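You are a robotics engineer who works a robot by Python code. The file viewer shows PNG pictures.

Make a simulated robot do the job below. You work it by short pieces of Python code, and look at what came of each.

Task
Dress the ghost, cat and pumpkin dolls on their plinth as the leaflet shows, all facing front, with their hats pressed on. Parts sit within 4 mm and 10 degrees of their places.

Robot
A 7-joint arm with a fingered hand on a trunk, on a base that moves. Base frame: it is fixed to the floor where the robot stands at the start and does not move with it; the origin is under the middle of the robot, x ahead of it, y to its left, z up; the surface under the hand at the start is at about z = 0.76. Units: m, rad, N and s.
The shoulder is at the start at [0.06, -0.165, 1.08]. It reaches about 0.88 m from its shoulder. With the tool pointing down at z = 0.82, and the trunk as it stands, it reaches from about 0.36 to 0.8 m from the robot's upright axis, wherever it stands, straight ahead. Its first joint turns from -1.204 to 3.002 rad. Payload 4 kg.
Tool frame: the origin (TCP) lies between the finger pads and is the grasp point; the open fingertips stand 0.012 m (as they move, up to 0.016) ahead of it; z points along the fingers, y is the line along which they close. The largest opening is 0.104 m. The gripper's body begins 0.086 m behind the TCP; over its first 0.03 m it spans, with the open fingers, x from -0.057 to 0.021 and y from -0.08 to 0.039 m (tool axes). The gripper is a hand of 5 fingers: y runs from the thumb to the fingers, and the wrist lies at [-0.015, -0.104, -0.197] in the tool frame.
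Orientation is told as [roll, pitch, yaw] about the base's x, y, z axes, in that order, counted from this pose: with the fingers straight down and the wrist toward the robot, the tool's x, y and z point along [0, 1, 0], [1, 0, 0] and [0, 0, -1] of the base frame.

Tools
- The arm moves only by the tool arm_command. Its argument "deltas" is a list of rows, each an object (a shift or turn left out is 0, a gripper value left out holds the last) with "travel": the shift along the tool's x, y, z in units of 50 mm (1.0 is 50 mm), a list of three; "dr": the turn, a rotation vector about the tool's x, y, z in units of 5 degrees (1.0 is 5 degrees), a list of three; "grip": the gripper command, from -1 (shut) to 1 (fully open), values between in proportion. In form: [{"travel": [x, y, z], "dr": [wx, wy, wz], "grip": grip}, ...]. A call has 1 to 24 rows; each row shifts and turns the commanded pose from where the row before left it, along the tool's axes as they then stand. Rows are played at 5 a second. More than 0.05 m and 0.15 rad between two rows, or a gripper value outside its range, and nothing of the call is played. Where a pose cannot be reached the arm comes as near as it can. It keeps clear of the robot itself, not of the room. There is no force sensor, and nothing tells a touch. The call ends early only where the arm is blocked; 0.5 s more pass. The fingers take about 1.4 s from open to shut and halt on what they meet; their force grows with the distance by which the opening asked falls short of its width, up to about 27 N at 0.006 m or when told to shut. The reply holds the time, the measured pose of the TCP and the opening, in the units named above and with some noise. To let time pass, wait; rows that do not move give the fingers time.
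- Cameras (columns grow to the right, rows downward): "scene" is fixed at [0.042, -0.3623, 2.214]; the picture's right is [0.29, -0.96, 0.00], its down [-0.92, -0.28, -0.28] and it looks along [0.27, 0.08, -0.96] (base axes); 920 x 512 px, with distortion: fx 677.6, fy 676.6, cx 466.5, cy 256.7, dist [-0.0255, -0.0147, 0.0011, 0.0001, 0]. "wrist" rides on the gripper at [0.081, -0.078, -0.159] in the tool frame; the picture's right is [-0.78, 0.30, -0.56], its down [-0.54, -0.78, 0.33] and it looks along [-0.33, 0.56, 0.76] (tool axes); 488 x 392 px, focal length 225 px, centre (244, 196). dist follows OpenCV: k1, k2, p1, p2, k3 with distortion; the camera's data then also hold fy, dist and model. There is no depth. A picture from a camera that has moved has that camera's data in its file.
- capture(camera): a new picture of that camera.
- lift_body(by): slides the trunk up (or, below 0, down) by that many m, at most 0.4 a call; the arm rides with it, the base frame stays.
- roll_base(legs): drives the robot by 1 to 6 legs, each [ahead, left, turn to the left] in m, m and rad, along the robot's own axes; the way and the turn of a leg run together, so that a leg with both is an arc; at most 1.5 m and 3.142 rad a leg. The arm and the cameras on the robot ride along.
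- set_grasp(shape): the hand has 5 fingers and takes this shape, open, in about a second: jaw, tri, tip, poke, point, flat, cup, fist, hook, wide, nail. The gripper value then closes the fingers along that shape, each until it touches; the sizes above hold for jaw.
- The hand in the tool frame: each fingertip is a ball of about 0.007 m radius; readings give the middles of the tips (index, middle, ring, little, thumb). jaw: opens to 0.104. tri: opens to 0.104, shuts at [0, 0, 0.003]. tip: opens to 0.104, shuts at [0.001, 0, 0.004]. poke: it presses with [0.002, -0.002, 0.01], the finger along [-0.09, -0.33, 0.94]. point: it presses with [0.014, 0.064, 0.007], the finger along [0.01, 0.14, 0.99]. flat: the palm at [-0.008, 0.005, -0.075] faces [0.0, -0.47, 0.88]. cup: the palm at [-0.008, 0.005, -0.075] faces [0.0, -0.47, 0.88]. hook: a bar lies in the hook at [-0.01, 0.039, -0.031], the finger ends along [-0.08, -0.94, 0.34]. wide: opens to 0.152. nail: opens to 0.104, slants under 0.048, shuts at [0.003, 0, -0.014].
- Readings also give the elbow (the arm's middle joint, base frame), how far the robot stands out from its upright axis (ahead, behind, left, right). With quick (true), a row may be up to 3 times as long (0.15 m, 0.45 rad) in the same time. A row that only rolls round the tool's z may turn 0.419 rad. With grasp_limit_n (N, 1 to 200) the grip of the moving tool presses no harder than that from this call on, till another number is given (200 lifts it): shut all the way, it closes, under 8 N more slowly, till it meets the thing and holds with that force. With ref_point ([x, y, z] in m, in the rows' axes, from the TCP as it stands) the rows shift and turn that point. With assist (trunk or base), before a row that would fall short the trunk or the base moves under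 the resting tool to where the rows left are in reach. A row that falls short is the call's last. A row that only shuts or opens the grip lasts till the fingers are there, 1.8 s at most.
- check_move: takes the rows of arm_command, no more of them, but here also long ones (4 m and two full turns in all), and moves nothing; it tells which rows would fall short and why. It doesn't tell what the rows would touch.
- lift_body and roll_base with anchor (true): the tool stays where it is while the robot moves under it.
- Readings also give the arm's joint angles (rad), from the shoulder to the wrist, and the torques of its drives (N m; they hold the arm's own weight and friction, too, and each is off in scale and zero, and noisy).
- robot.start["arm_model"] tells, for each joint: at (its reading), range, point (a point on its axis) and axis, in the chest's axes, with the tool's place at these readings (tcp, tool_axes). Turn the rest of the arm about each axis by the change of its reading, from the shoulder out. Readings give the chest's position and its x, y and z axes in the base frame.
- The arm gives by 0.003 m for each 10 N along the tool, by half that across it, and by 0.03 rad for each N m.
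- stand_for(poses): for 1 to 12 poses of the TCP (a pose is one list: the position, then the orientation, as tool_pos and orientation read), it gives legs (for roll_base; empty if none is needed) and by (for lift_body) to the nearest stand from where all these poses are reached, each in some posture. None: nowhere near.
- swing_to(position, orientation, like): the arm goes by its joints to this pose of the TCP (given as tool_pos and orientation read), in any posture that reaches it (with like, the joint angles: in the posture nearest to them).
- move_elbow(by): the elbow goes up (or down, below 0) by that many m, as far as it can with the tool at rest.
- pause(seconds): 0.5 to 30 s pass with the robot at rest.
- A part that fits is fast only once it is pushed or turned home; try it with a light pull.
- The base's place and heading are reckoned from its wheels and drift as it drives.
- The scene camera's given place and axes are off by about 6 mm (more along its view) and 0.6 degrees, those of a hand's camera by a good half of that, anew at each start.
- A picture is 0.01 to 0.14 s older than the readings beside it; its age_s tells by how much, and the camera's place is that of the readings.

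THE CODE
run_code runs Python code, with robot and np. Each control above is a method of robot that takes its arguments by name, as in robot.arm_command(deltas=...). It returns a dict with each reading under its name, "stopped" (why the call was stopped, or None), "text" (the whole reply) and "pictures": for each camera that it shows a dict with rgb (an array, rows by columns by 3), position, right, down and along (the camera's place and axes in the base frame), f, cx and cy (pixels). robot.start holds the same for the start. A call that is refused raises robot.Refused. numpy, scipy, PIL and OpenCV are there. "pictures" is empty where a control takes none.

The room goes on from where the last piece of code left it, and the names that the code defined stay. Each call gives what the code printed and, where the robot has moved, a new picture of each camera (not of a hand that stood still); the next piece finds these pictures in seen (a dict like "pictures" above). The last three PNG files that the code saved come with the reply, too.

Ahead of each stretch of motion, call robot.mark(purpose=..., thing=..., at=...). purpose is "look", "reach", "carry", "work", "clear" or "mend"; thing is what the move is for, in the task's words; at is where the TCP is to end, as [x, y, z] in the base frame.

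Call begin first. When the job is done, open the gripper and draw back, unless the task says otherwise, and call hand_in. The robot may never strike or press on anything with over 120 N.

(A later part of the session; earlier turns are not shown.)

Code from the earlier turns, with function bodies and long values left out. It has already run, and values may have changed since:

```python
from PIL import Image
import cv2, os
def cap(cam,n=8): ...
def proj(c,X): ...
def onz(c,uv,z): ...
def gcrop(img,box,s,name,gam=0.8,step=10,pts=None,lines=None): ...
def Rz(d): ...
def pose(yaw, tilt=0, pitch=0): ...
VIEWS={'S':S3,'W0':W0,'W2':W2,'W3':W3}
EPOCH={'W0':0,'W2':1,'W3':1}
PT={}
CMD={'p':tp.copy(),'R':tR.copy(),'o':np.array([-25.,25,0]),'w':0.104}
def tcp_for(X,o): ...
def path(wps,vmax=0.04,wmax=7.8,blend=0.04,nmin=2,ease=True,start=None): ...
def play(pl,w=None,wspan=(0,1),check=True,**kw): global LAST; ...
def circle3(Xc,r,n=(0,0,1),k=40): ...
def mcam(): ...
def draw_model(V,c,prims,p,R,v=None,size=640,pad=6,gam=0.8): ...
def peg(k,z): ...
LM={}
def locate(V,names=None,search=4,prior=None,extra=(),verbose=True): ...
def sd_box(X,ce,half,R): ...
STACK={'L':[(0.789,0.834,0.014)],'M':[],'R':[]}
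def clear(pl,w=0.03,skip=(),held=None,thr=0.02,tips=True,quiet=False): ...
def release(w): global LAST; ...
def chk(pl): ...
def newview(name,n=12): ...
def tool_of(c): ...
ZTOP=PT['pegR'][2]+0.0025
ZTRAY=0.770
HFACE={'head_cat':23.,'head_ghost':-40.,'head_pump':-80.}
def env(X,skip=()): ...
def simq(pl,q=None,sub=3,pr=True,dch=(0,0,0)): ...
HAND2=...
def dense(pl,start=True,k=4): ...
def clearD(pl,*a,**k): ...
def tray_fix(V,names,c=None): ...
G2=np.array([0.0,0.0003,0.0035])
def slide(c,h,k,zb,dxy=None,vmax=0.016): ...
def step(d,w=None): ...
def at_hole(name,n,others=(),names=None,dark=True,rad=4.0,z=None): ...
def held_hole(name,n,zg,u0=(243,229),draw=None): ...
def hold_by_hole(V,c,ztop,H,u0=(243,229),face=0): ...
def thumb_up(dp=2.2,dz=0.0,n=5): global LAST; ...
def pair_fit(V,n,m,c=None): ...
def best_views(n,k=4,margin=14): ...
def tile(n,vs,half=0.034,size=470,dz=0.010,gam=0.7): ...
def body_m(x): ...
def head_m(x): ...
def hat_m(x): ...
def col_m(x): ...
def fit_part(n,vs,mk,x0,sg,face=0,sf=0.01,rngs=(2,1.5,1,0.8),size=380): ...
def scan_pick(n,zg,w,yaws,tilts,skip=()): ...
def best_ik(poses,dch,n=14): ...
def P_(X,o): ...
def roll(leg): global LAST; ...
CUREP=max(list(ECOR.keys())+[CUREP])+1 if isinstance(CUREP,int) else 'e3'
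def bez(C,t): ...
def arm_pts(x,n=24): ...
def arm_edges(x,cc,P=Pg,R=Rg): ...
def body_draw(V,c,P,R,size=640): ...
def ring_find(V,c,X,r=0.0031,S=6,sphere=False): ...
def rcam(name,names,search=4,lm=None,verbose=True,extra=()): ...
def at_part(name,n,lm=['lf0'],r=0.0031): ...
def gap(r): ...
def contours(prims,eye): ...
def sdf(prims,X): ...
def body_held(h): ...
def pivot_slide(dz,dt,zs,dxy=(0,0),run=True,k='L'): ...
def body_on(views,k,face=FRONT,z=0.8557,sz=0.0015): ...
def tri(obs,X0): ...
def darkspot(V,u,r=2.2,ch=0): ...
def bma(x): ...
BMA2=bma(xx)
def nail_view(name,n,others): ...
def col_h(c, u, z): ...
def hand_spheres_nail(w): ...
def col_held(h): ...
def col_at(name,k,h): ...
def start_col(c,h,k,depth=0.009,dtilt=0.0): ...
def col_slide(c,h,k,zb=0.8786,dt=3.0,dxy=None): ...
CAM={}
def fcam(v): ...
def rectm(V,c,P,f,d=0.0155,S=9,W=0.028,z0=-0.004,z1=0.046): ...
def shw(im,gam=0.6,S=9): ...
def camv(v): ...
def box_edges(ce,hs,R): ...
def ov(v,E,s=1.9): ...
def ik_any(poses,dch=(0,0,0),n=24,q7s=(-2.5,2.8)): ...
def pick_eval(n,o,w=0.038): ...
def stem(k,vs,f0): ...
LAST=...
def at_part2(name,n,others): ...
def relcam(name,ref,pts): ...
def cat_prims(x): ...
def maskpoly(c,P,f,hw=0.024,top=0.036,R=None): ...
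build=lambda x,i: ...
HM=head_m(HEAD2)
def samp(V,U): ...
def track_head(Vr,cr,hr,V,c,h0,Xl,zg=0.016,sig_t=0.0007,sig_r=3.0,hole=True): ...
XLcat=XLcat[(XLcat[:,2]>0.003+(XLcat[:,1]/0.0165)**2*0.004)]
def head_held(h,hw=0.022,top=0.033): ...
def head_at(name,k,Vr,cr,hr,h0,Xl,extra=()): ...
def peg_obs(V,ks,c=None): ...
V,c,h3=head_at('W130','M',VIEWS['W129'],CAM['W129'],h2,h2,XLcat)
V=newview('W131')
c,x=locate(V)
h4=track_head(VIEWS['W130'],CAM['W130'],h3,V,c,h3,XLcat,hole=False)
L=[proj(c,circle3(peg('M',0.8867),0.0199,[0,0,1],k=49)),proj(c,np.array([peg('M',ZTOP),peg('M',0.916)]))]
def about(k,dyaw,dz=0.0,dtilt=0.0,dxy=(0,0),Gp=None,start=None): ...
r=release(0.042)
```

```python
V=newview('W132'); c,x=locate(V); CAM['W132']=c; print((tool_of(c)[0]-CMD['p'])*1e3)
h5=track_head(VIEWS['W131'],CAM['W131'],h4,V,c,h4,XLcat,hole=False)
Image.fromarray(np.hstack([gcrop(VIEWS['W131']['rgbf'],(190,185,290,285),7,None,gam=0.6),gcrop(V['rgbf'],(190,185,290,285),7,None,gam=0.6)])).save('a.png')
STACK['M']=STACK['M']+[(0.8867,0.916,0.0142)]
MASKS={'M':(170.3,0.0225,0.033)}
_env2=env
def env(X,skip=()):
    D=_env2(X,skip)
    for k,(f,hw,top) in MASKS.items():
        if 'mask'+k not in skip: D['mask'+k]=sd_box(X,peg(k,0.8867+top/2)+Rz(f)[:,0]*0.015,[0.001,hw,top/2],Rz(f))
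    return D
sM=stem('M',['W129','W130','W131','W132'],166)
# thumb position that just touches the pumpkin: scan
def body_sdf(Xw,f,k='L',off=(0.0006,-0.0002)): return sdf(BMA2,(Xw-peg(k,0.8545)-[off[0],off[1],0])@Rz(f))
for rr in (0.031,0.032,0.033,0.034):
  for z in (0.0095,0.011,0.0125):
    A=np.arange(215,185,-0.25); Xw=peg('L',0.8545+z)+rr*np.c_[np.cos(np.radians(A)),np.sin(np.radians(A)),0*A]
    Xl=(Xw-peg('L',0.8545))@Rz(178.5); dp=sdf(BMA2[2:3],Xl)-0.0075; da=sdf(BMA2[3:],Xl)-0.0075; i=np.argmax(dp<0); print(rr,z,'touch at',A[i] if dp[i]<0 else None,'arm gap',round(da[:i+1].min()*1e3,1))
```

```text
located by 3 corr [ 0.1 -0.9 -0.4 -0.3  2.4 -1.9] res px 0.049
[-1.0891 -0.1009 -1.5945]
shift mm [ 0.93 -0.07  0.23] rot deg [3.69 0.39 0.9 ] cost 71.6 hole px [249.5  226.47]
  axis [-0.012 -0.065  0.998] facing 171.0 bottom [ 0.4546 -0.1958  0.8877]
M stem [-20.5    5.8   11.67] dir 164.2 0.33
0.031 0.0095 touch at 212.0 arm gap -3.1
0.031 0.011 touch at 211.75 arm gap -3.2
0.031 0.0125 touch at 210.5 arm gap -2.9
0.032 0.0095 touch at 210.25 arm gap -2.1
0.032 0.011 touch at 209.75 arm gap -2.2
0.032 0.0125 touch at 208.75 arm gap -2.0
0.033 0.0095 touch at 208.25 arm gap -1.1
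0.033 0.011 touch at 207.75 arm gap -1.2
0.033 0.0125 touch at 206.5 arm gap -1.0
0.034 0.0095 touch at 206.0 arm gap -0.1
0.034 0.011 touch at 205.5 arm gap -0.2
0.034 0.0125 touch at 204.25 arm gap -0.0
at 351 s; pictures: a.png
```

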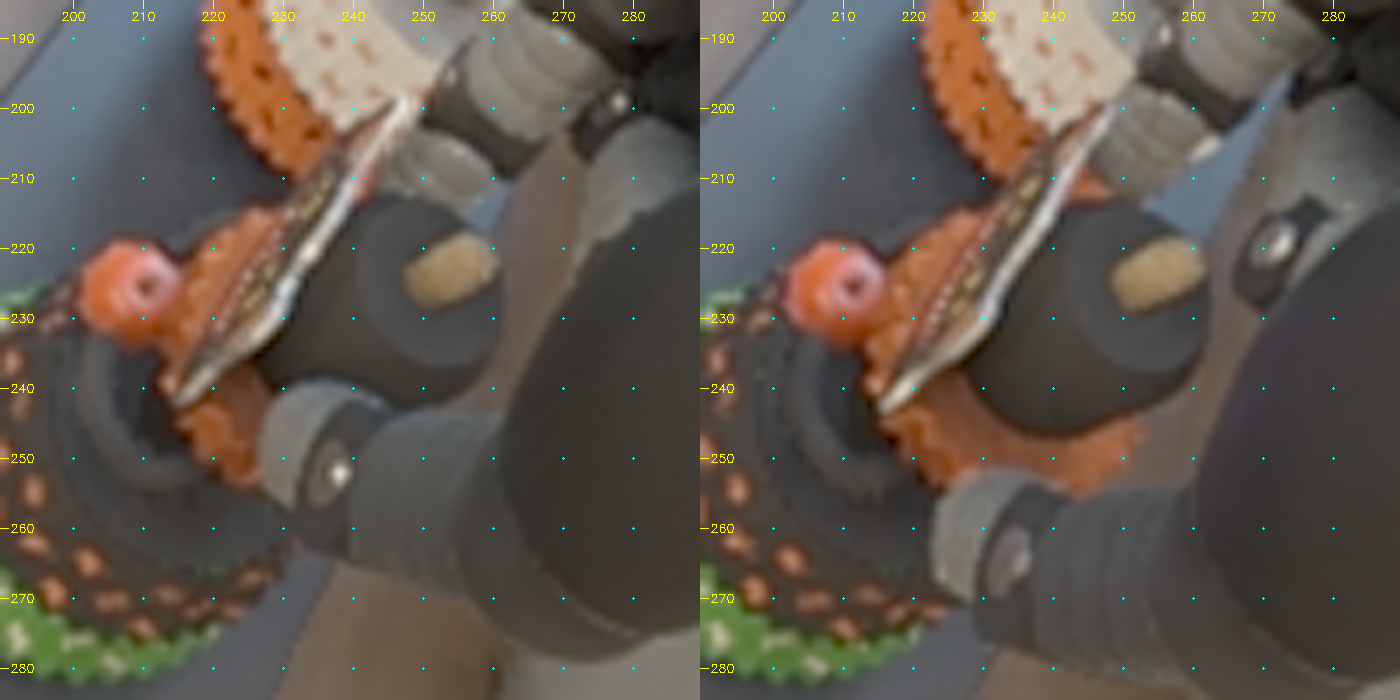

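```python
sM=stem('M',['W122','W123','W124','W125','W129','W130','W131','W132'],165)
def thumb_pose(A,o,w,rr=0.034,z=0.8655,k='L'):
    Tt=np.array([0.0003,-(w/2+0.0075),0.003]); return peg(k,z)+rr*Rz(A)[:,0]-pose(*o)@Tt
for w in (0.054,0.066):
 for yw in (25,45):
  for t in (12,20):
    for pt_ in (-8,-14):
        P=[(thumb_pose(A,(yw,t,pt_),w)+[0,0,dz],np.array([yw,t,pt_],float)) for A,dz in ((213,0.07),(213,0.05),(213,0.03),(213,0.015),(213,0),(198,0),(203,0.015),(203,0.04),(203,0.06))]
        cl=clear(P,w,thr=0.02,tips=False,quiet=True); ci=[a for a in clear(P,w,thr=0.02,quiet=True,skip=('dollL',)) if a[2] in('itip','ttip')]
        print(w,yw,t,pt_,cl,ci,ik_any([P[0],P[4]])[0].round(2))
```

```text
M stem [-20.72   5.19  12.7 ] dir 165.9 0.41
0.054 25 12 -8 [(1, 'pegL', 'curl', 5), (3, 'dollL', 'curl', 5)] [] [0.4  0.51]
0.054 25 12 -14 [(3, 'pegL', 'curl', 5), (6, 'dollL', 'curl', 5)] [] [0.36 0.48]
0.054 25 20 -8 [(0, 'dollL', 'curl', 5), (6, 'pegL', 'curl', 5)] [] [0.4  0.52]
0.054 25 20 -14 [(3, 'dollL', 'curl', 5), (8, 'pegL', 'curl', 5)] [] [0.36 0.49]
0.054 45 12 -8 [(-9, 'pegL', 'curl', 5), (3, 'dollL', 'curl', 4)] [] [0.47 0.58]
0.054 45 12 -14 [(-9, 'pegL', 'curl', 5), (6, 'dollL', 'curl', 4)] [] [0.42 0.54]
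0.054 45 20 -8 [(-5, 'pegL', 'curl', 5), (0, 'dollL', 'curl', 4)] [] [0.51 0.63]
0.054 45 20 -14 [(-4, 'pegL', 'curl', 5), (3, 'dollL', 'curl', 4)] [] [0.46 0.59]
0.066 25 12 -8 [(2, 'pegL', 'curl', 5), (4, 'dollL', 'curl', 5)] [] [0.42 0.53]
0.066 25 12 -14 [(2, 'pegL', 'curl', 5), (7, 'dollL', 'thumb', 5)] [] [0.37 0.49]
0.066 25 20 -8 [(1, 'dollL', 'curl', 5), (7, 'pegL', 'curl', 5)] [] [0.42 0.54]
0.066 25 20 -14 [(4, 'dollL', 'curl', 5), (7, 'pegL', 'curl', 5)] [] [0.37 0.5 ]
0.066 45 12 -8 [(-5, 'pegL', 'curl', 5), (4, 'dollL', 'curl', 4)] [] [0.49 0.6 ]
0.066 45 12 -14 [(-7, 'pegL', 'curl', 5), (6, 'dollL', 'thumb', 5)] [] [0.44 0.56]
0.066 45 20 -8 [(-1, 'pegL', 'curl', 5), (1, 'dollL', 'curl', 4)] [] [0.53 0.65]
0.066 45 20 -14 [(-3, 'pegL', 'curl', 5), (4, 'dollL', 'curl', 4)] [] [0.48 0.6 ]
at 351 s; pictures: none, as the robot has not moved
```

```python
oN=np.array([14.,14.,-14.]); wN=0.056; off=np.array([0.0,-0.001,0.002])
pN=thumb_pose(216,oN,wN,rr=0.0365)+off
p0=CMD['p'].copy(); o0=CMD['o'].copy()
up=[(p0+[0,0,z],o0) for z in (0.005,0.018,0.034)]
pl2=path([(p0+[0,0,0.056],o0),(np.array([0.466,-0.13,0.968]),(40,11,-9)),(pN+[0,0,0.085],oN),(pN+[0,0,0.04],oN),(pN,oN)],blend=0.025,vmax=0.025,start=up[-1])
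clearD(up,0.042,thr=0.015); cl=clear(dense([up[-1]]+pl2,start=False),wN,thr=0.02); ok=chk(up+pl2)
P=[(thumb_pose(A,oN,wN),oN) for A in (216,207,198)]; clear(P,wN,thr=0.02,tips=False)
Q=simq((up+pl2)[::4]+[pl2[-1]]); print(pl2[-6:])
```

```text
clearance mm: [(2, 'maskM', 'itip', 0), (3, 'pegM', 'curl', 0), (4, 'dollM', 'itip', 0)]
clearance mm: [(0, 'dollL', 'ttip', 57), (15, 'maskM', 'itip', 0), (17, 'dollM', 'curl', 60)]
18 rows: every row is in reach
clearance mm: [(6, 'dollL', 'curl', 2), (10, 'pegL', 'curl', 2), (20, 'dollM', 'curl', 0)]
[ 1.52  0.67 -1.95  1.89  1.87 -0.62 -0.61] 0.0
[ 1.64  0.69 -1.95  1.98  1.82 -0.6  -0.36] 0.0
[ 1.31  0.71 -1.62  2.13  0.95 -0.77  0.72] 0.1
[ 1.05  0.53 -1.48  2.22  0.34 -1.25  1.41] 0.0
[ 0.87  0.45 -1.56  2.08  0.01 -1.28  1.59] 0.0
[ 0.86  0.45 -1.57  2.06 -0.01 -1.26  1.59] 0.0
[(array([ 0.4727, -0.1144,  0.9647]), array([ 23.4643,  12.908 , -12.1799])), (array([ 0.4757, -0.1074,  0.9555]), array([ 15.9979,  13.7695, -13.6158])), (array([ 0.4765, -0.1055,  0.9313]), array([ 14.,  14., -14.])), (array([ 0.4765, -0.1055,  0.9068]), array([ 14.,  14., -14.])), (array([ 0.4765, -0.1055,  0.8872]), array([ 14.,  14., -14.])), (array([ 0.4765, -0.1055,  0.8786]), array([ 14.,  14., -14.]))]
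at 351 s; pictures: scene, wrist
```

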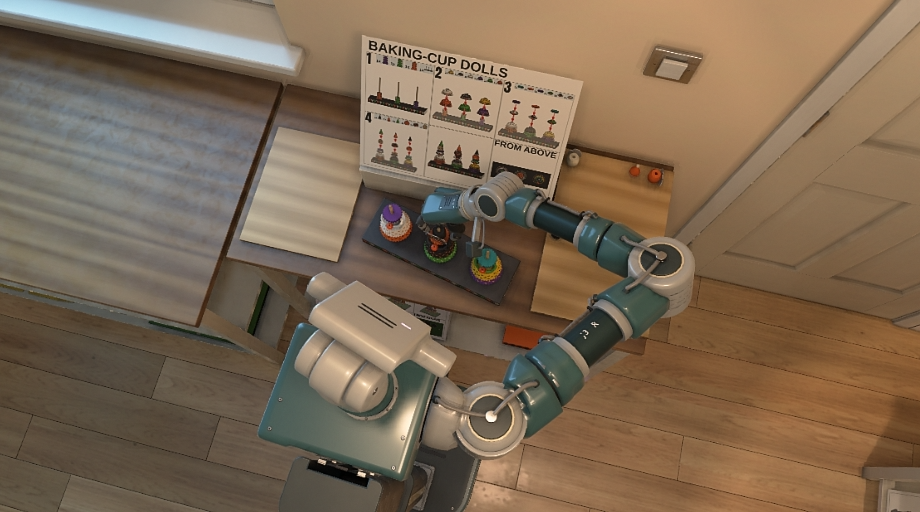

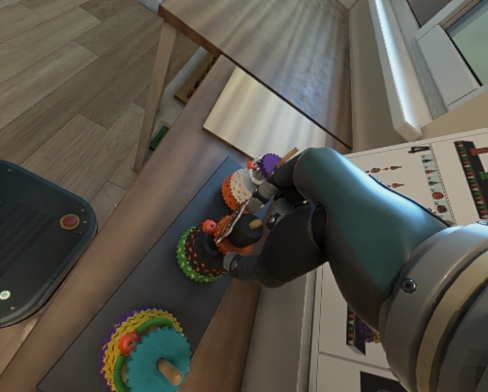

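```python
play(up)
robot.mark(purpose='mend',thing='white body',at=[float(a) for a in pN])
r=play(pl2,w=wN,wspan=(0.15,0.5)); print(r['fingertips'])
```

```text
t 351.8 stopped None pos [ 0.4563 -0.1969  0.9397] err mm [ 1.9  2.1 -1.8] rot err mrad [-4.  6. -7.] w 0.0414 
  q [1.569, 0.672, -1.922, 1.913, 1.878, -0.668, -0.555] elbow [0.3752, -0.5833, 1.2387] tq [20.11, 0.06, 7.6, 1.78, 0.45, 0.76, 0.06] tips [0.0005, 0.028, 0.0043] [-0.0006, -0.0293, 0.0037] trunk [-0.743, 0.167]
t 355.2 stopped None pos [ 0.4774 -0.1037  0.8755] err mm [ 0.9  1.8 -3.1] rot err mrad [-5.  6. -6.] w 0.055 
  q [1.084, 0.41, -1.803, 2.044, 0.049, -1.265, 1.826] elbow [0.3787, -0.5019, 1.0947] tq [16.19, -1.08, 6.37, 5.98, -1.15, -0.01, 0.05] tips [-0.0003, 0.035, 0.0037] [-0.0002, -0.0353, 0.0033] trunk [-0.743, 0.167]
[[-0.0003, 0.035, 0.0037], [-0.0092, -0.0049, -0.0481], [-0.0256, -0.0074, -0.0548], [-0.0377, -0.0075, -0.0616], [-0.0002, -0.0353, 0.0033]]
at 355 s; pictures: scene, wrist
```

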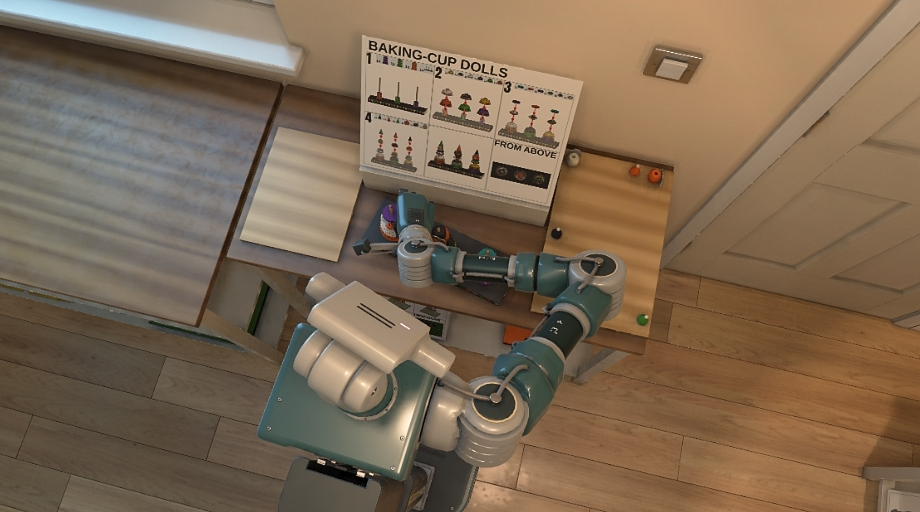

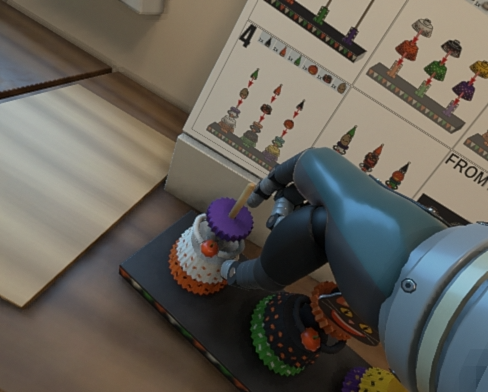

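```python
def nudge_view(name):
    V=newview(name); c,x=locate(V); CAM[name]=c; pt,Rt=tool_of(c); T=pt+Rt@np.array(LAST['fingertips'][4]); dd=T-peg('L',0.8545)
    print('tool-cmd',((pt-CMD['p'])*1e3).round(1),'thumb r',round(np.hypot(*dd[:2])*1e3,1),'angle',round(np.degrees(np.arctan2(dd[1],dd[0]))%360,1),'z',round(dd[2]*1e3,1))
    L=[proj(c,circle3(T,0.0075,c['position']-T,k=33))]+[proj(c,np.array([peg('L',0.8675),peg('L',0.8675)+Rz(f)[:,0]*0.03])) for f in (170.3,180.3)]
    Image.fromarray(np.hstack([gcrop(V['rgbf'],(180,200,280,300),7,None,gam=0.7,lines=L),gcrop(V['rgbf'],(180,200,280,300),7,None,gam=0.7)])).save('a.png')
    return V,c,T
V,c,T=nudge_view('W133')
def stem1(name,k,f0,z=0.8675):
    c_=CAM[name]; X0=peg(k,z)+Rz(f0)[:,0]*0.0215; u=darkspot(VIEWS[name],proj(c_,X0),max(1.6,0.0021*225/((X0-c_['position'])@c_['along']))); dd=onz(c_,u,z)-peg(k,z); print(k,'stem px',u.round(1),(dd*1e3).round(1),'dir',round(np.degrees(np.arctan2(dd[1],dd[0]))%360,1))
stem1('W133','L',178)
```

```text
located by 20 corr [-0.3 -0.7 -1.3 -0.6  1.   1.6] res px 0.041
tool-cmd [-0.3  0.3 -2.5] thumb r 37.1 angle 217.2 z 10.4
L stem px [211.6 245.1] [-21.3   0.1   0. ] dir 179.6
at 355 s; pictures: a.png
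```

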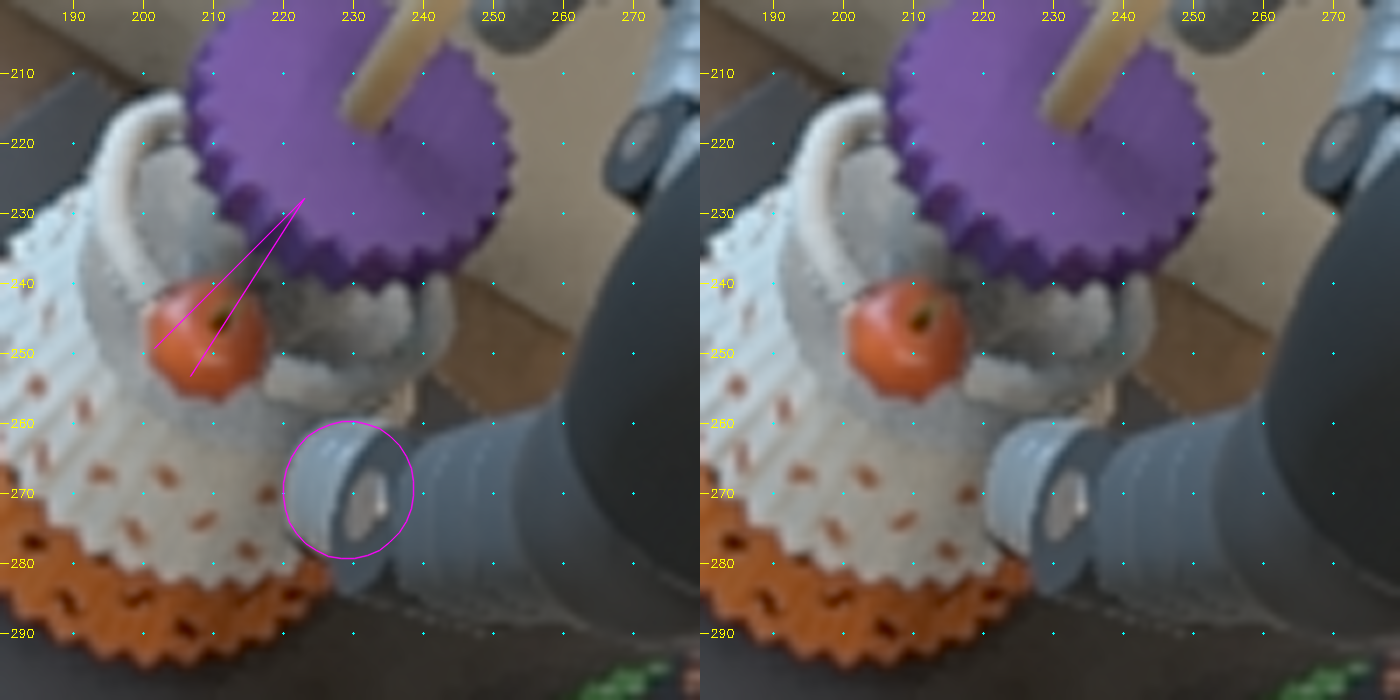

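```python
p0=CMD['p'].copy(); Tn=T.copy()
def tp(A,rr): return (p0+peg('L',Tn[2])+rr*Rz(A)[:,0]-Tn,oN)
r=play([tp(212,0.035),tp(206.5,0.0342),tp(202.5,0.034),tp(199.5,0.034)]); print(r['fingertips'])
```

```text
t 356.3 stopped None pos [ 0.4765 -0.0922  0.8758] err mm [ 2.5  2.3 -2.8] rot err mrad [-5.  6. -6.] w 0.055 
  q [1.073, 0.379, -1.796, 2.028, 0.049, -1.283, 1.822] elbow [0.3784, -0.4926, 1.091] tq [16.54, -1.05, 6.53, 5.42, -1.08, -0.02, 0.02] tips [-0.0003, 0.035, 0.0037] [-0.0002, -0.0353, 0.0033] trunk [-0.743, 0.167]
[[-0.0003, 0.035, 0.0037], [-0.0092, -0.0049, -0.0481], [-0.0256, -0.0074, -0.0548], [-0.0377, -0.0075, -0.0616], [-0.0002, -0.0353, 0.0033]]
at 356 s; pictures: scene, wrist
```

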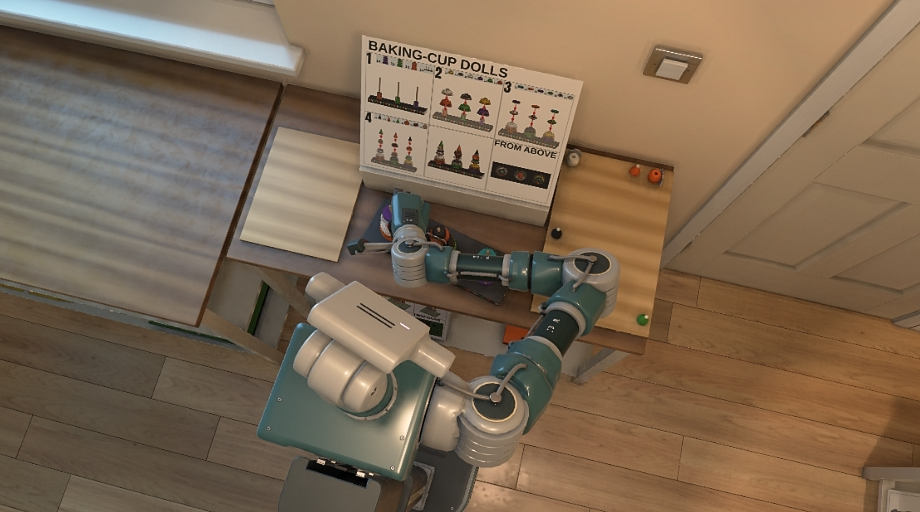

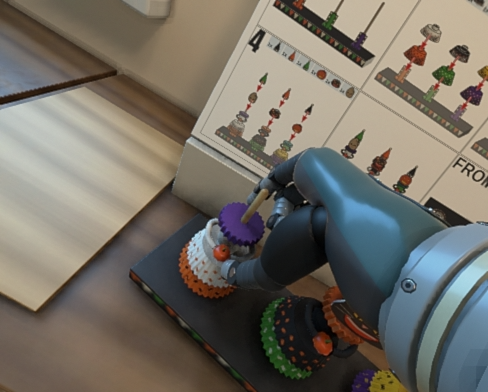

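```python
V,c,T=nudge_view('W134'); stem1('W134','L',174)
```

```text
located by 20 corr [-0.2 -0.3 -0.4 -0.7  1.1  0.6] res px 0.04
tool-cmd [-0.2 -0.1 -3. ] thumb r 34.0 angle 200.2 z 9.8
L stem px [224.1 249.6] [-21.1   0.1   0. ] dir 179.8
at 356 s; pictures: a.png
```

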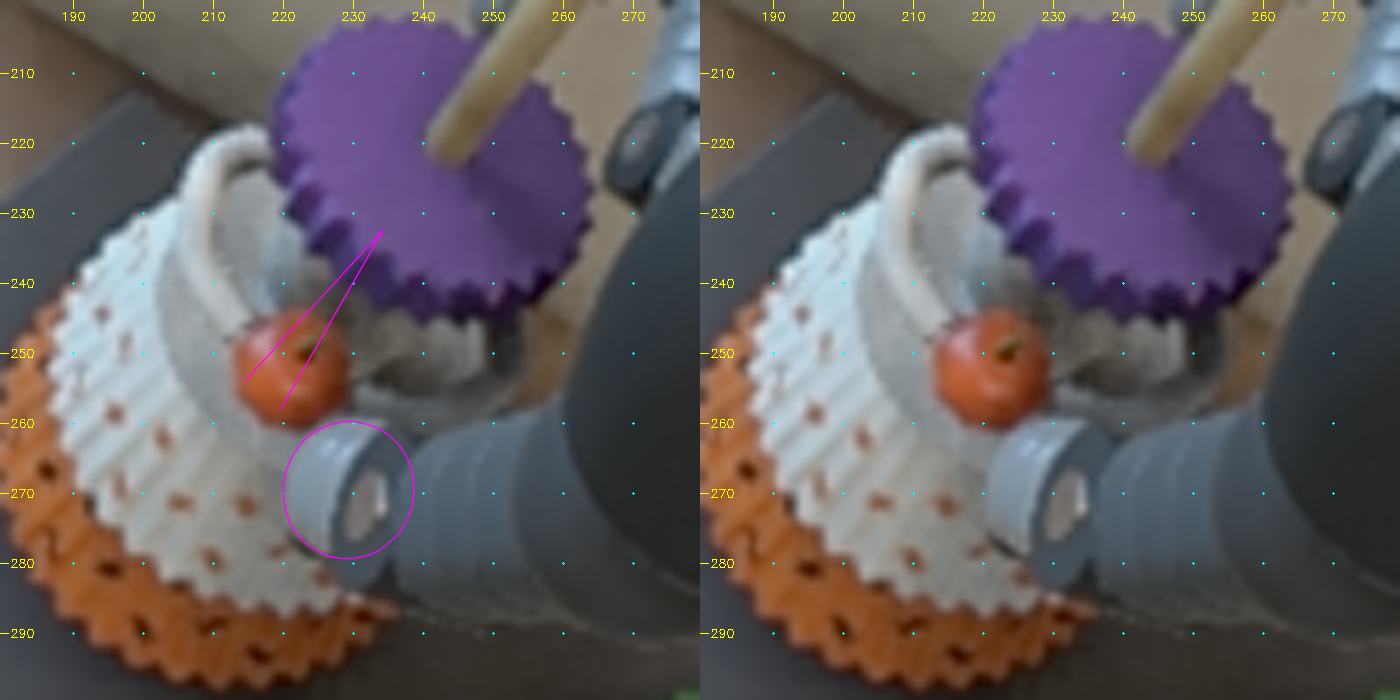

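```python
Tt=np.array(LAST['fingertips'][4])
def tp2(A,rr,dyaw):
    o=CMD['o']+[dyaw,0,0]; return (CMD['p']+CMD['R']@Tt+peg('L',T[2]+0.0003)+rr*Rz(A)[:,0]-T-pose(*o)@Tt,o)
pl=[tp2(197,0.0330,-2),tp2(194,0.0326,-4),tp2(191.8,0.0325,-5)]
clear(pl,wN,thr=0.02,tips=False)
r=play(pl); print(r['fingertips'])
```

```text
clearance mm: [(8, 'dollL', 'curl', 2), (9, 'pegL', 'curl', 2)]
t 357.3 stopped None pos [ 0.476 -0.09   0.876] err mm [ 1.5  2.3 -2.9] rot err mrad [-10.   6.  -8.] w 0.0554 
  q [1.045, 0.335, -1.773, 2.012, 0.045, -1.389, 1.855] elbow [0.3797, -0.4784, 1.0793] tq [16.62, -1.15, 6.38, 5.06, -1.07, -0.03, -0.02] tips [-0.0003, 0.035, 0.0037] [-0.0002, -0.0353, 0.0033] trunk [-0.743, 0.167]
[[-0.0003, 0.035, 0.0037], [-0.0092, -0.0049, -0.0481], [-0.0256, -0.0074, -0.0548], [-0.0377, -0.0075, -0.0616], [-0.0002, -0.0353, 0.0033]]
at 357 s; pictures: scene, wrist
```

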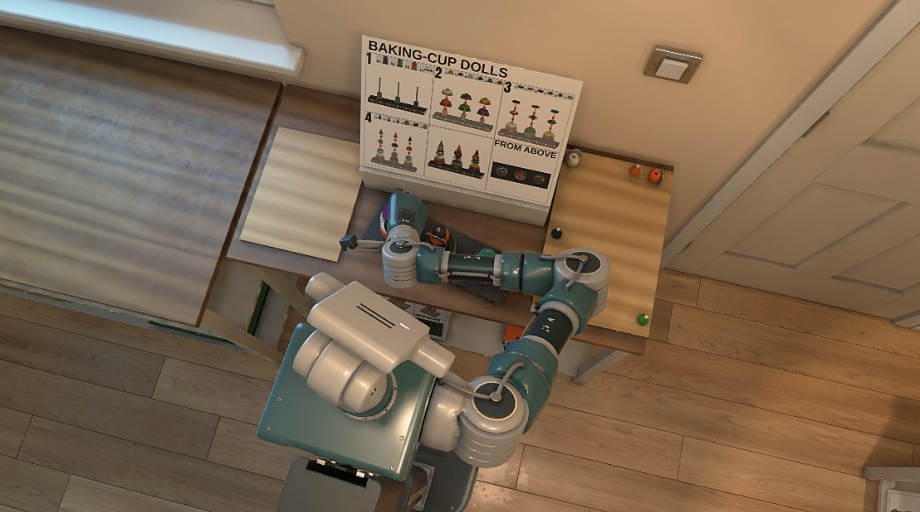

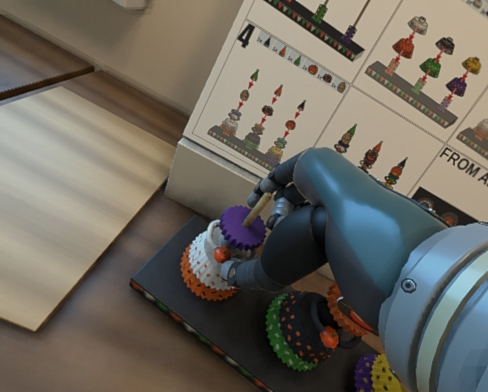

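```python
V,c,T=nudge_view('W135'); stem1('W135','L',174)
```

```text
located by 20 corr [ 0.3 -0.7 -0.3 -1.5  0.1 -0.1] res px 0.045
tool-cmd [ 0.2  0.6 -2.8] thumb r 32.0 angle 190.7 z 10.4
L stem px [225.2 251.8] [-20.7   3.2   0. ] dir 171.1
at 357 s; pictures: a.png
```

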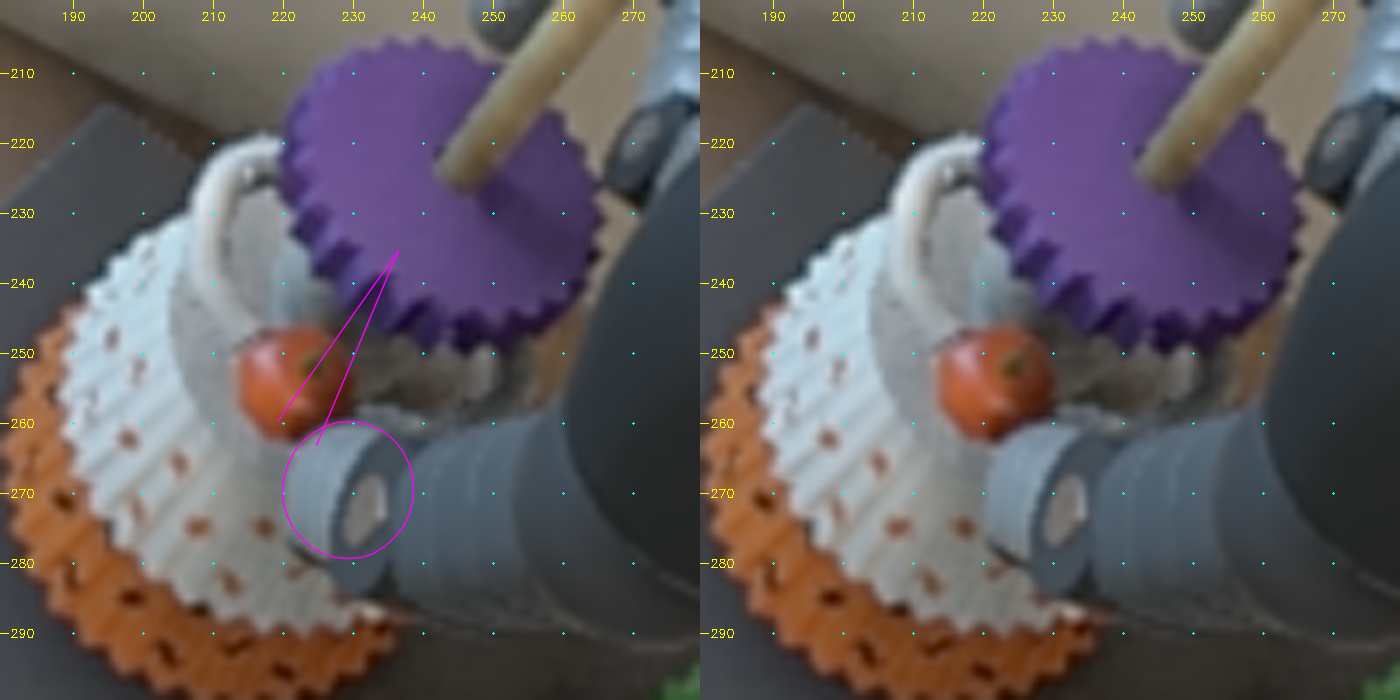

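```python
sM=stem('M',['W122','W124','W125','W129','W130','W133','W134','W135'],166)
def cam_at(p,o):
    m=mcam(); R=pose(*o); c_=dict(m); c_['position']=np.array(p)+R@m['position']
    for k in ('right','down','along'): c_[k]=R@m[k]
    return c_
def visible(c_,X):
    if (X-c_['position'])@c_['along']<0.05: return False
    u=proj(c_,X); return 8<u[0]<480 and 8<u[1]<384 and cv2.pointPolygonTest(np.array(HAND2,np.float32),(float(u[0]),float(u[1])),True)<-6
print([n for n in LM if not n.startswith('lf')])
for yw,t in ((30,35),(45,35),(60,35),(75,35),(90,35),(110,22),(130,14),(150,10),(170,10)):
    o=(yw,t,0); p=tcp_for(peg('L',0.954),o); c_=cam_at(p,o); mg,Q=ik_any([(p,o),(p-[0,0,0.05],o)])
    print(yw,t,sum(visible(c_,PT[n]) for n in LM if n.startswith('lf')),[n for n in ('pegM','pegR','plFL','plFR','plBL','plBR') if visible(c_,PT[n])],mg.round(2),Q[0].round(2),clear([(p,o),(p-[0,0,0.05],o)],0.03,thr=0.035,quiet=True,skip=('pegL',),tips=False))
for yw in (-12,-9,-6):
  for t in (32,35):
    p,cl=pick_eval('head_ghost',(yw,t,0),0.04); print(yw,t,[(a[0],a[1],str(a[2])) for a in cl],ik_any([(p,(yw,t,0))]))
```

```text
M stem [-21.31   4.68  13.66] dir 167.6 0.43
[]
30 35 13 ['pegM', 'plFL', 'plBL'] [0.53 0.61] [ 0.57  0.38 -0.83  1.98  0.86 -1.17  0.72] [(28, 'dollL', 'thumb', 1)]
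45 35 10 ['pegM', 'plFL'] [0.68 0.75] [ 0.63  0.35 -0.8   1.84  1.13 -1.22  0.38] [(28, 'dollL', 'thumb', 1)]
60 35 6 ['plFL'] [0.85 0.87] [ 0.97  0.44 -1.17  1.67  1.58 -1.03  0.11] [(28, 'dollL', 'thumb', 1)]
75 35 2 ['plFL'] [0.77 0.75] [ 1.09  0.37 -1.29  1.48  1.85 -1.13 -0.22] [(28, 'dollL', 'thumb', 1)]
90 35 2 ['pegM', 'plFL'] [0.64 0.62] [ 1.12  0.24 -1.28  1.29  1.93 -1.35 -0.47] [(28, 'dollL', 'thumb', 1), (30, 'leaflet', 'wrist', 1)]
110 22 4 ['pegM', 'plFL'] [0.58 0.56] [ 1.22  0.18 -1.38  1.28  1.93 -1.42 -0.78] [(30, 'dollL', 'thumb', 1)]
130 14 6 ['pegM', 'plFL', 'plBL'] [0.51 0.5 ] [ 1.3   0.12 -1.46  1.24  1.97 -1.49 -1.12] [(30, 'dollL', 'thumb', 1)]
150 10 4 ['pegM', 'plFL', 'plBL'] [0.41 0.42] [ 1.37  0.04 -1.56  1.16  2.04 -1.6  -1.45] [(30, 'dollL', 'thumb', 1)]
170 10 3 ['pegM', 'plFR', 'plBL'] [0.28 0.29] [ 1.44 -0.08 -1.69  1.05  2.1  -1.73 -1.77] [(30, 'dollL', 'thumb', 1)]
-12 32 [(6, 'wall', 'index'), (7, 'leaflet', 'cam'), (9, 'table', 'ttip'), (18, 'box', 'ttip')] (array([0.5682]), array([[ 0.6209,  0.2079,  0.074 ,  0.8682,  0.7044, -0.865 , -0.029 ]]))
-12 35 [(6, 'wall', 'index'), (9, 'table', 'ttip'), (16, 'leaflet', 'cam'), (18, 'box', 'ttip')] (array([0.5379]), array([[ 0.8957,  0.6163, -1.2072,  0.8379,  1.7289, -0.3798,  0.1938]]))
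-9 32 [(4, 'wall', 'index'), (9, 'table', 'ttip'), (11, 'leaflet', 'cam'), (20, 'box', 'ttip')] (array([0.5182]), array([[ 0.9269,  0.6073, -1.2414,  0.8182,  1.7337, -0.4134,  0.1465]]))
-9 35 [(5, 'wall', 'index'), (9, 'table', 'ttip'), (20, 'box', 'ttip'), (21, 'leaflet', 'cam')] (array([0.4819]), array([[ 0.8712,  0.5847, -1.0992,  0.7819,  1.7718, -0.4591,  0.0296]]))
-6 32 [(3, 'wall', 'index'), (9, 'table', 'ttip'), (16, 'leaflet', 'cam'), (21, 'box', 'ttip')] (array([0.462]), array([[ 0.686 ,  0.1839,  0.18  ,  0.762 ,  0.7205, -0.9348, -0.2368]]))
-6 35 [(3, 'wall', 'index'), (9, 'table', 'ttip'), (21, 'box', 'ttip'), (26, 'leaflet', 'cam')] (array([0.4182]), array([[ 0.8496,  0.5436, -0.9694,  0.7182,  1.7595, -0.5501, -0.1043]]))
at 357 s; pictures: none, as the robot has not moved
```

```python
oG=np.array([-9.,35.,-1.]); XG=np.r_[PT['head_ghost'][:2],ZTRAY+0.016]+Rz(-9)[:,0]*0.0008; pG=tcp_for(XG,oG)+[0.0028,0.002,-0.0005]; hov=pG+[0,-0.003,0.036]
p0=CMD['p'].copy(); o0=CMD['o'].copy(); b=np.array([-0.003,-0.005,0])
up=[(p0+b*0.6,o0),(p0+b+[0,0,0.006],o0),(p0+b+[0,0,0.025],o0),(p0+b+[0,0,0.05],o0),(p0+b+[0,0,0.072],o0)]
pl2=path([(p0+b+[0,0,0.092],o0),(np.array([0.50,-0.33,0.975]),(-12,22,-6)),(np.array([0.60,-0.49,0.93]),(-14,33,-1)),(hov+[-0.03,-0.035,0.03],oG),(hov,oG)],blend=0.04,start=up[-1])
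HFACE['head_ghost']=-9.0
cl=clear(dense(up),wN,thr=0.02); cl=clear(dense([up[-1]]+pl2,start=False),0.048,thr=0.03); ok=chk(up+pl2); Q=simq((up+pl2)[::2]+[pl2[-1],(pG,oG)])
```

```text
clearance mm: [(-5, 'dollL', 'ttip', 0), (9, 'pegL', 'curl', 0), (19, 'maskM', 'curl', 8)]
clearance mm: [(0, 'wall', 'index', 72), (16, 'head_ghost', 'itip', 72), (20, 'box', 'ttip', 72), (23, 'leaflet', 'cam', 72), (24, 'pegL', 'ttip', 0), (29, 'pegM', 'ttip', 14)]
23 rows: every row is in reach
[ 1.04  0.37 -1.78  2.05  0.03 -1.38  1.86] 0.0
[ 1.08  0.37 -1.75  2.1   0.08 -1.42  1.84] 0.0
[ 1.15  0.37 -1.68  2.18  0.19 -1.5   1.81] 0.0
[ 1.18  0.5  -1.63  2.27  0.26 -1.5   1.82] 0.0
[ 1.17  0.75 -1.59  2.36  0.3  -1.4   1.85] 0.0
[ 1.16  1.   -1.56  2.39  0.36 -1.25  1.86] 0.0
[ 1.16  1.22 -1.55  2.3   0.44 -0.96  1.8 ] 0.0
[ 1.17  1.31 -1.57  2.08  0.61 -0.63  1.64] 0.0
[ 1.23  1.28 -1.67  1.79  1.   -0.37  1.28] 0.1
[ 1.18  1.08 -1.64  1.46  1.45 -0.28  0.8 ] 0.1
[ 1.01  0.82 -1.38  1.09  1.79 -0.37  0.29] 0.1
[ 0.99  0.68 -1.34  0.91  1.83 -0.38  0.19] 0.0
[ 0.99  0.68 -1.34  0.91  1.83 -0.38  0.19] 0.0
[ 0.92  0.59 -1.24  0.77  1.91 -0.39 -0.  ] 0.0
at 357 s; pictures: scene, wrist
```

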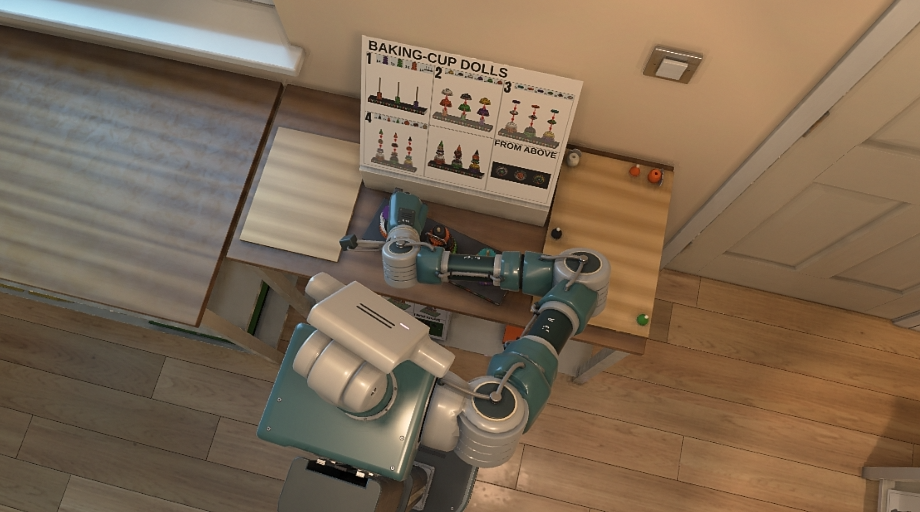

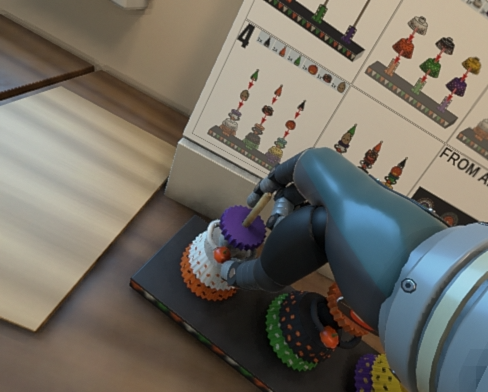

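```python
hov=pG+[-0.003,-0.003,0.036]
pl2=path([(p0+b+[0,0,0.094],o0),(np.array([0.50,-0.33,0.978]),(-12,22,-6)),(np.array([0.60,-0.49,0.93]),(-14,33,-1)),(hov+[-0.03,-0.035,0.03],oG),(hov,oG)],blend=0.04,vmax=0.034,start=up[-1])
cl=clear(dense([up[-1]]+pl2,start=False),0.04,thr=0.03)
robot.mark(purpose='clear',thing='white body',at=[float(a) for a in up[-1][0]])
play(up[:4])
robot.mark(purpose='reach',thing='ghost head',at=[float(a) for a in pG])
r=play(up[4:]+pl2,w=0.040,wspan=(0.15,0.5))
```

```text
clearance mm: [(5, 'wall', 'index', 80), (11, 'head_ghost', 'itip', 80), (20, 'box', 'ttip', 80), (21, 'pegL', 'ttip', 0), (24, 'leaflet', 'cam', 80)]
t 358.5 stopped None pos [ 0.4741 -0.0951  0.9261] err mm [ 2.6  2.2 -2.8] rot err mrad [-9.  6. -8.] w 0.0554 
  q [1.122, 0.353, -1.721, 2.121, 0.147, -1.468, 1.829] elbow [0.3912, -0.4828, 1.1049] tq [16.53, -1.06, 6.83, 5.33, -1.13, -0.02, 0.04] tips [-0.0003, 0.035, 0.0037] [-0.0002, -0.0353, 0.0033] trunk [-0.743, 0.167]
t 363.7 stopped None pos [ 0.7469 -0.4283  0.8238] err mm [-0.5 -0.2 -0.6] rot err mrad [-9.  8. -5.] w 0.0416 
  q [1.07, 0.71, -1.506, 0.977, 1.836, -0.319, 0.302] elbow [0.335, -0.5903, 1.1169] tq [22.51, 2.86, 6.14, 2.01, 0.18, 1.13, 0.03] tips [-0.0007, 0.0265, 0.0037] [0.0004, -0.0277, 0.0031] trunk [-0.737, 0.173]
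at 364 s; pictures: scene, wrist
```

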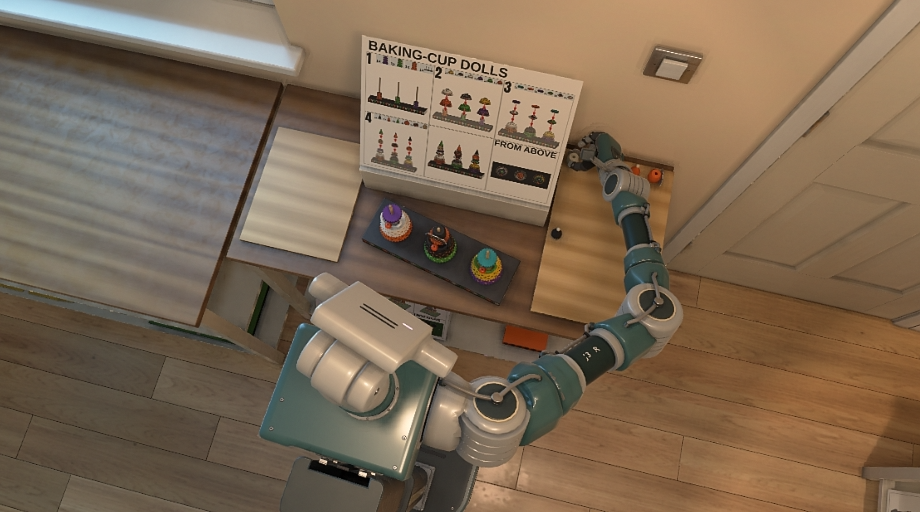

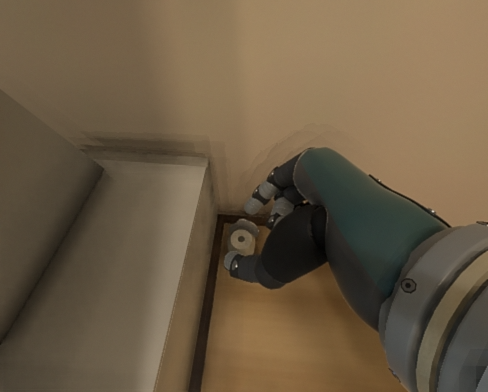

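```python
V,c,X,d=at_part2('W136','head_ghost',[])
S=cap('scene',10); VIEWS['S136']=S; EPOCH['S136']=CUREP
Pg=np.r_[X[:2],ZTRAY]
im=draw_model(V,c,HM,Pg,Rz(-9),gam=0.6,pad=22)
Image.fromarray(np.hstack([im,cv2.resize(gcrop(S['rgbf'],(365,195,515,295),6.4,None),(960,640))])).save('a.png')
Image.fromarray(np.vstack([np.hstack([shw(rectm(VIEWS[v],CAM[v],Pg if v=='W136' else np.r_[PT['head_ghost'][:2],ZTRAY],f,S=7),S=7) for v in ('W136','W95','W120')]) for f in (-5,-9,-13)])).save('b.png')
```

```text
corr [-0.4 -0.2 -0.1 -0.3  0.6 -0.1] tool-cmd [-3.1 -0.4 -0.5]
head_ghost px [240.8 238.6] at [ 0.7475 -0.4251  0.7996] along/across [  2.26   1.9  -21.39]
at 364 s; pictures: a.png, b.png
```

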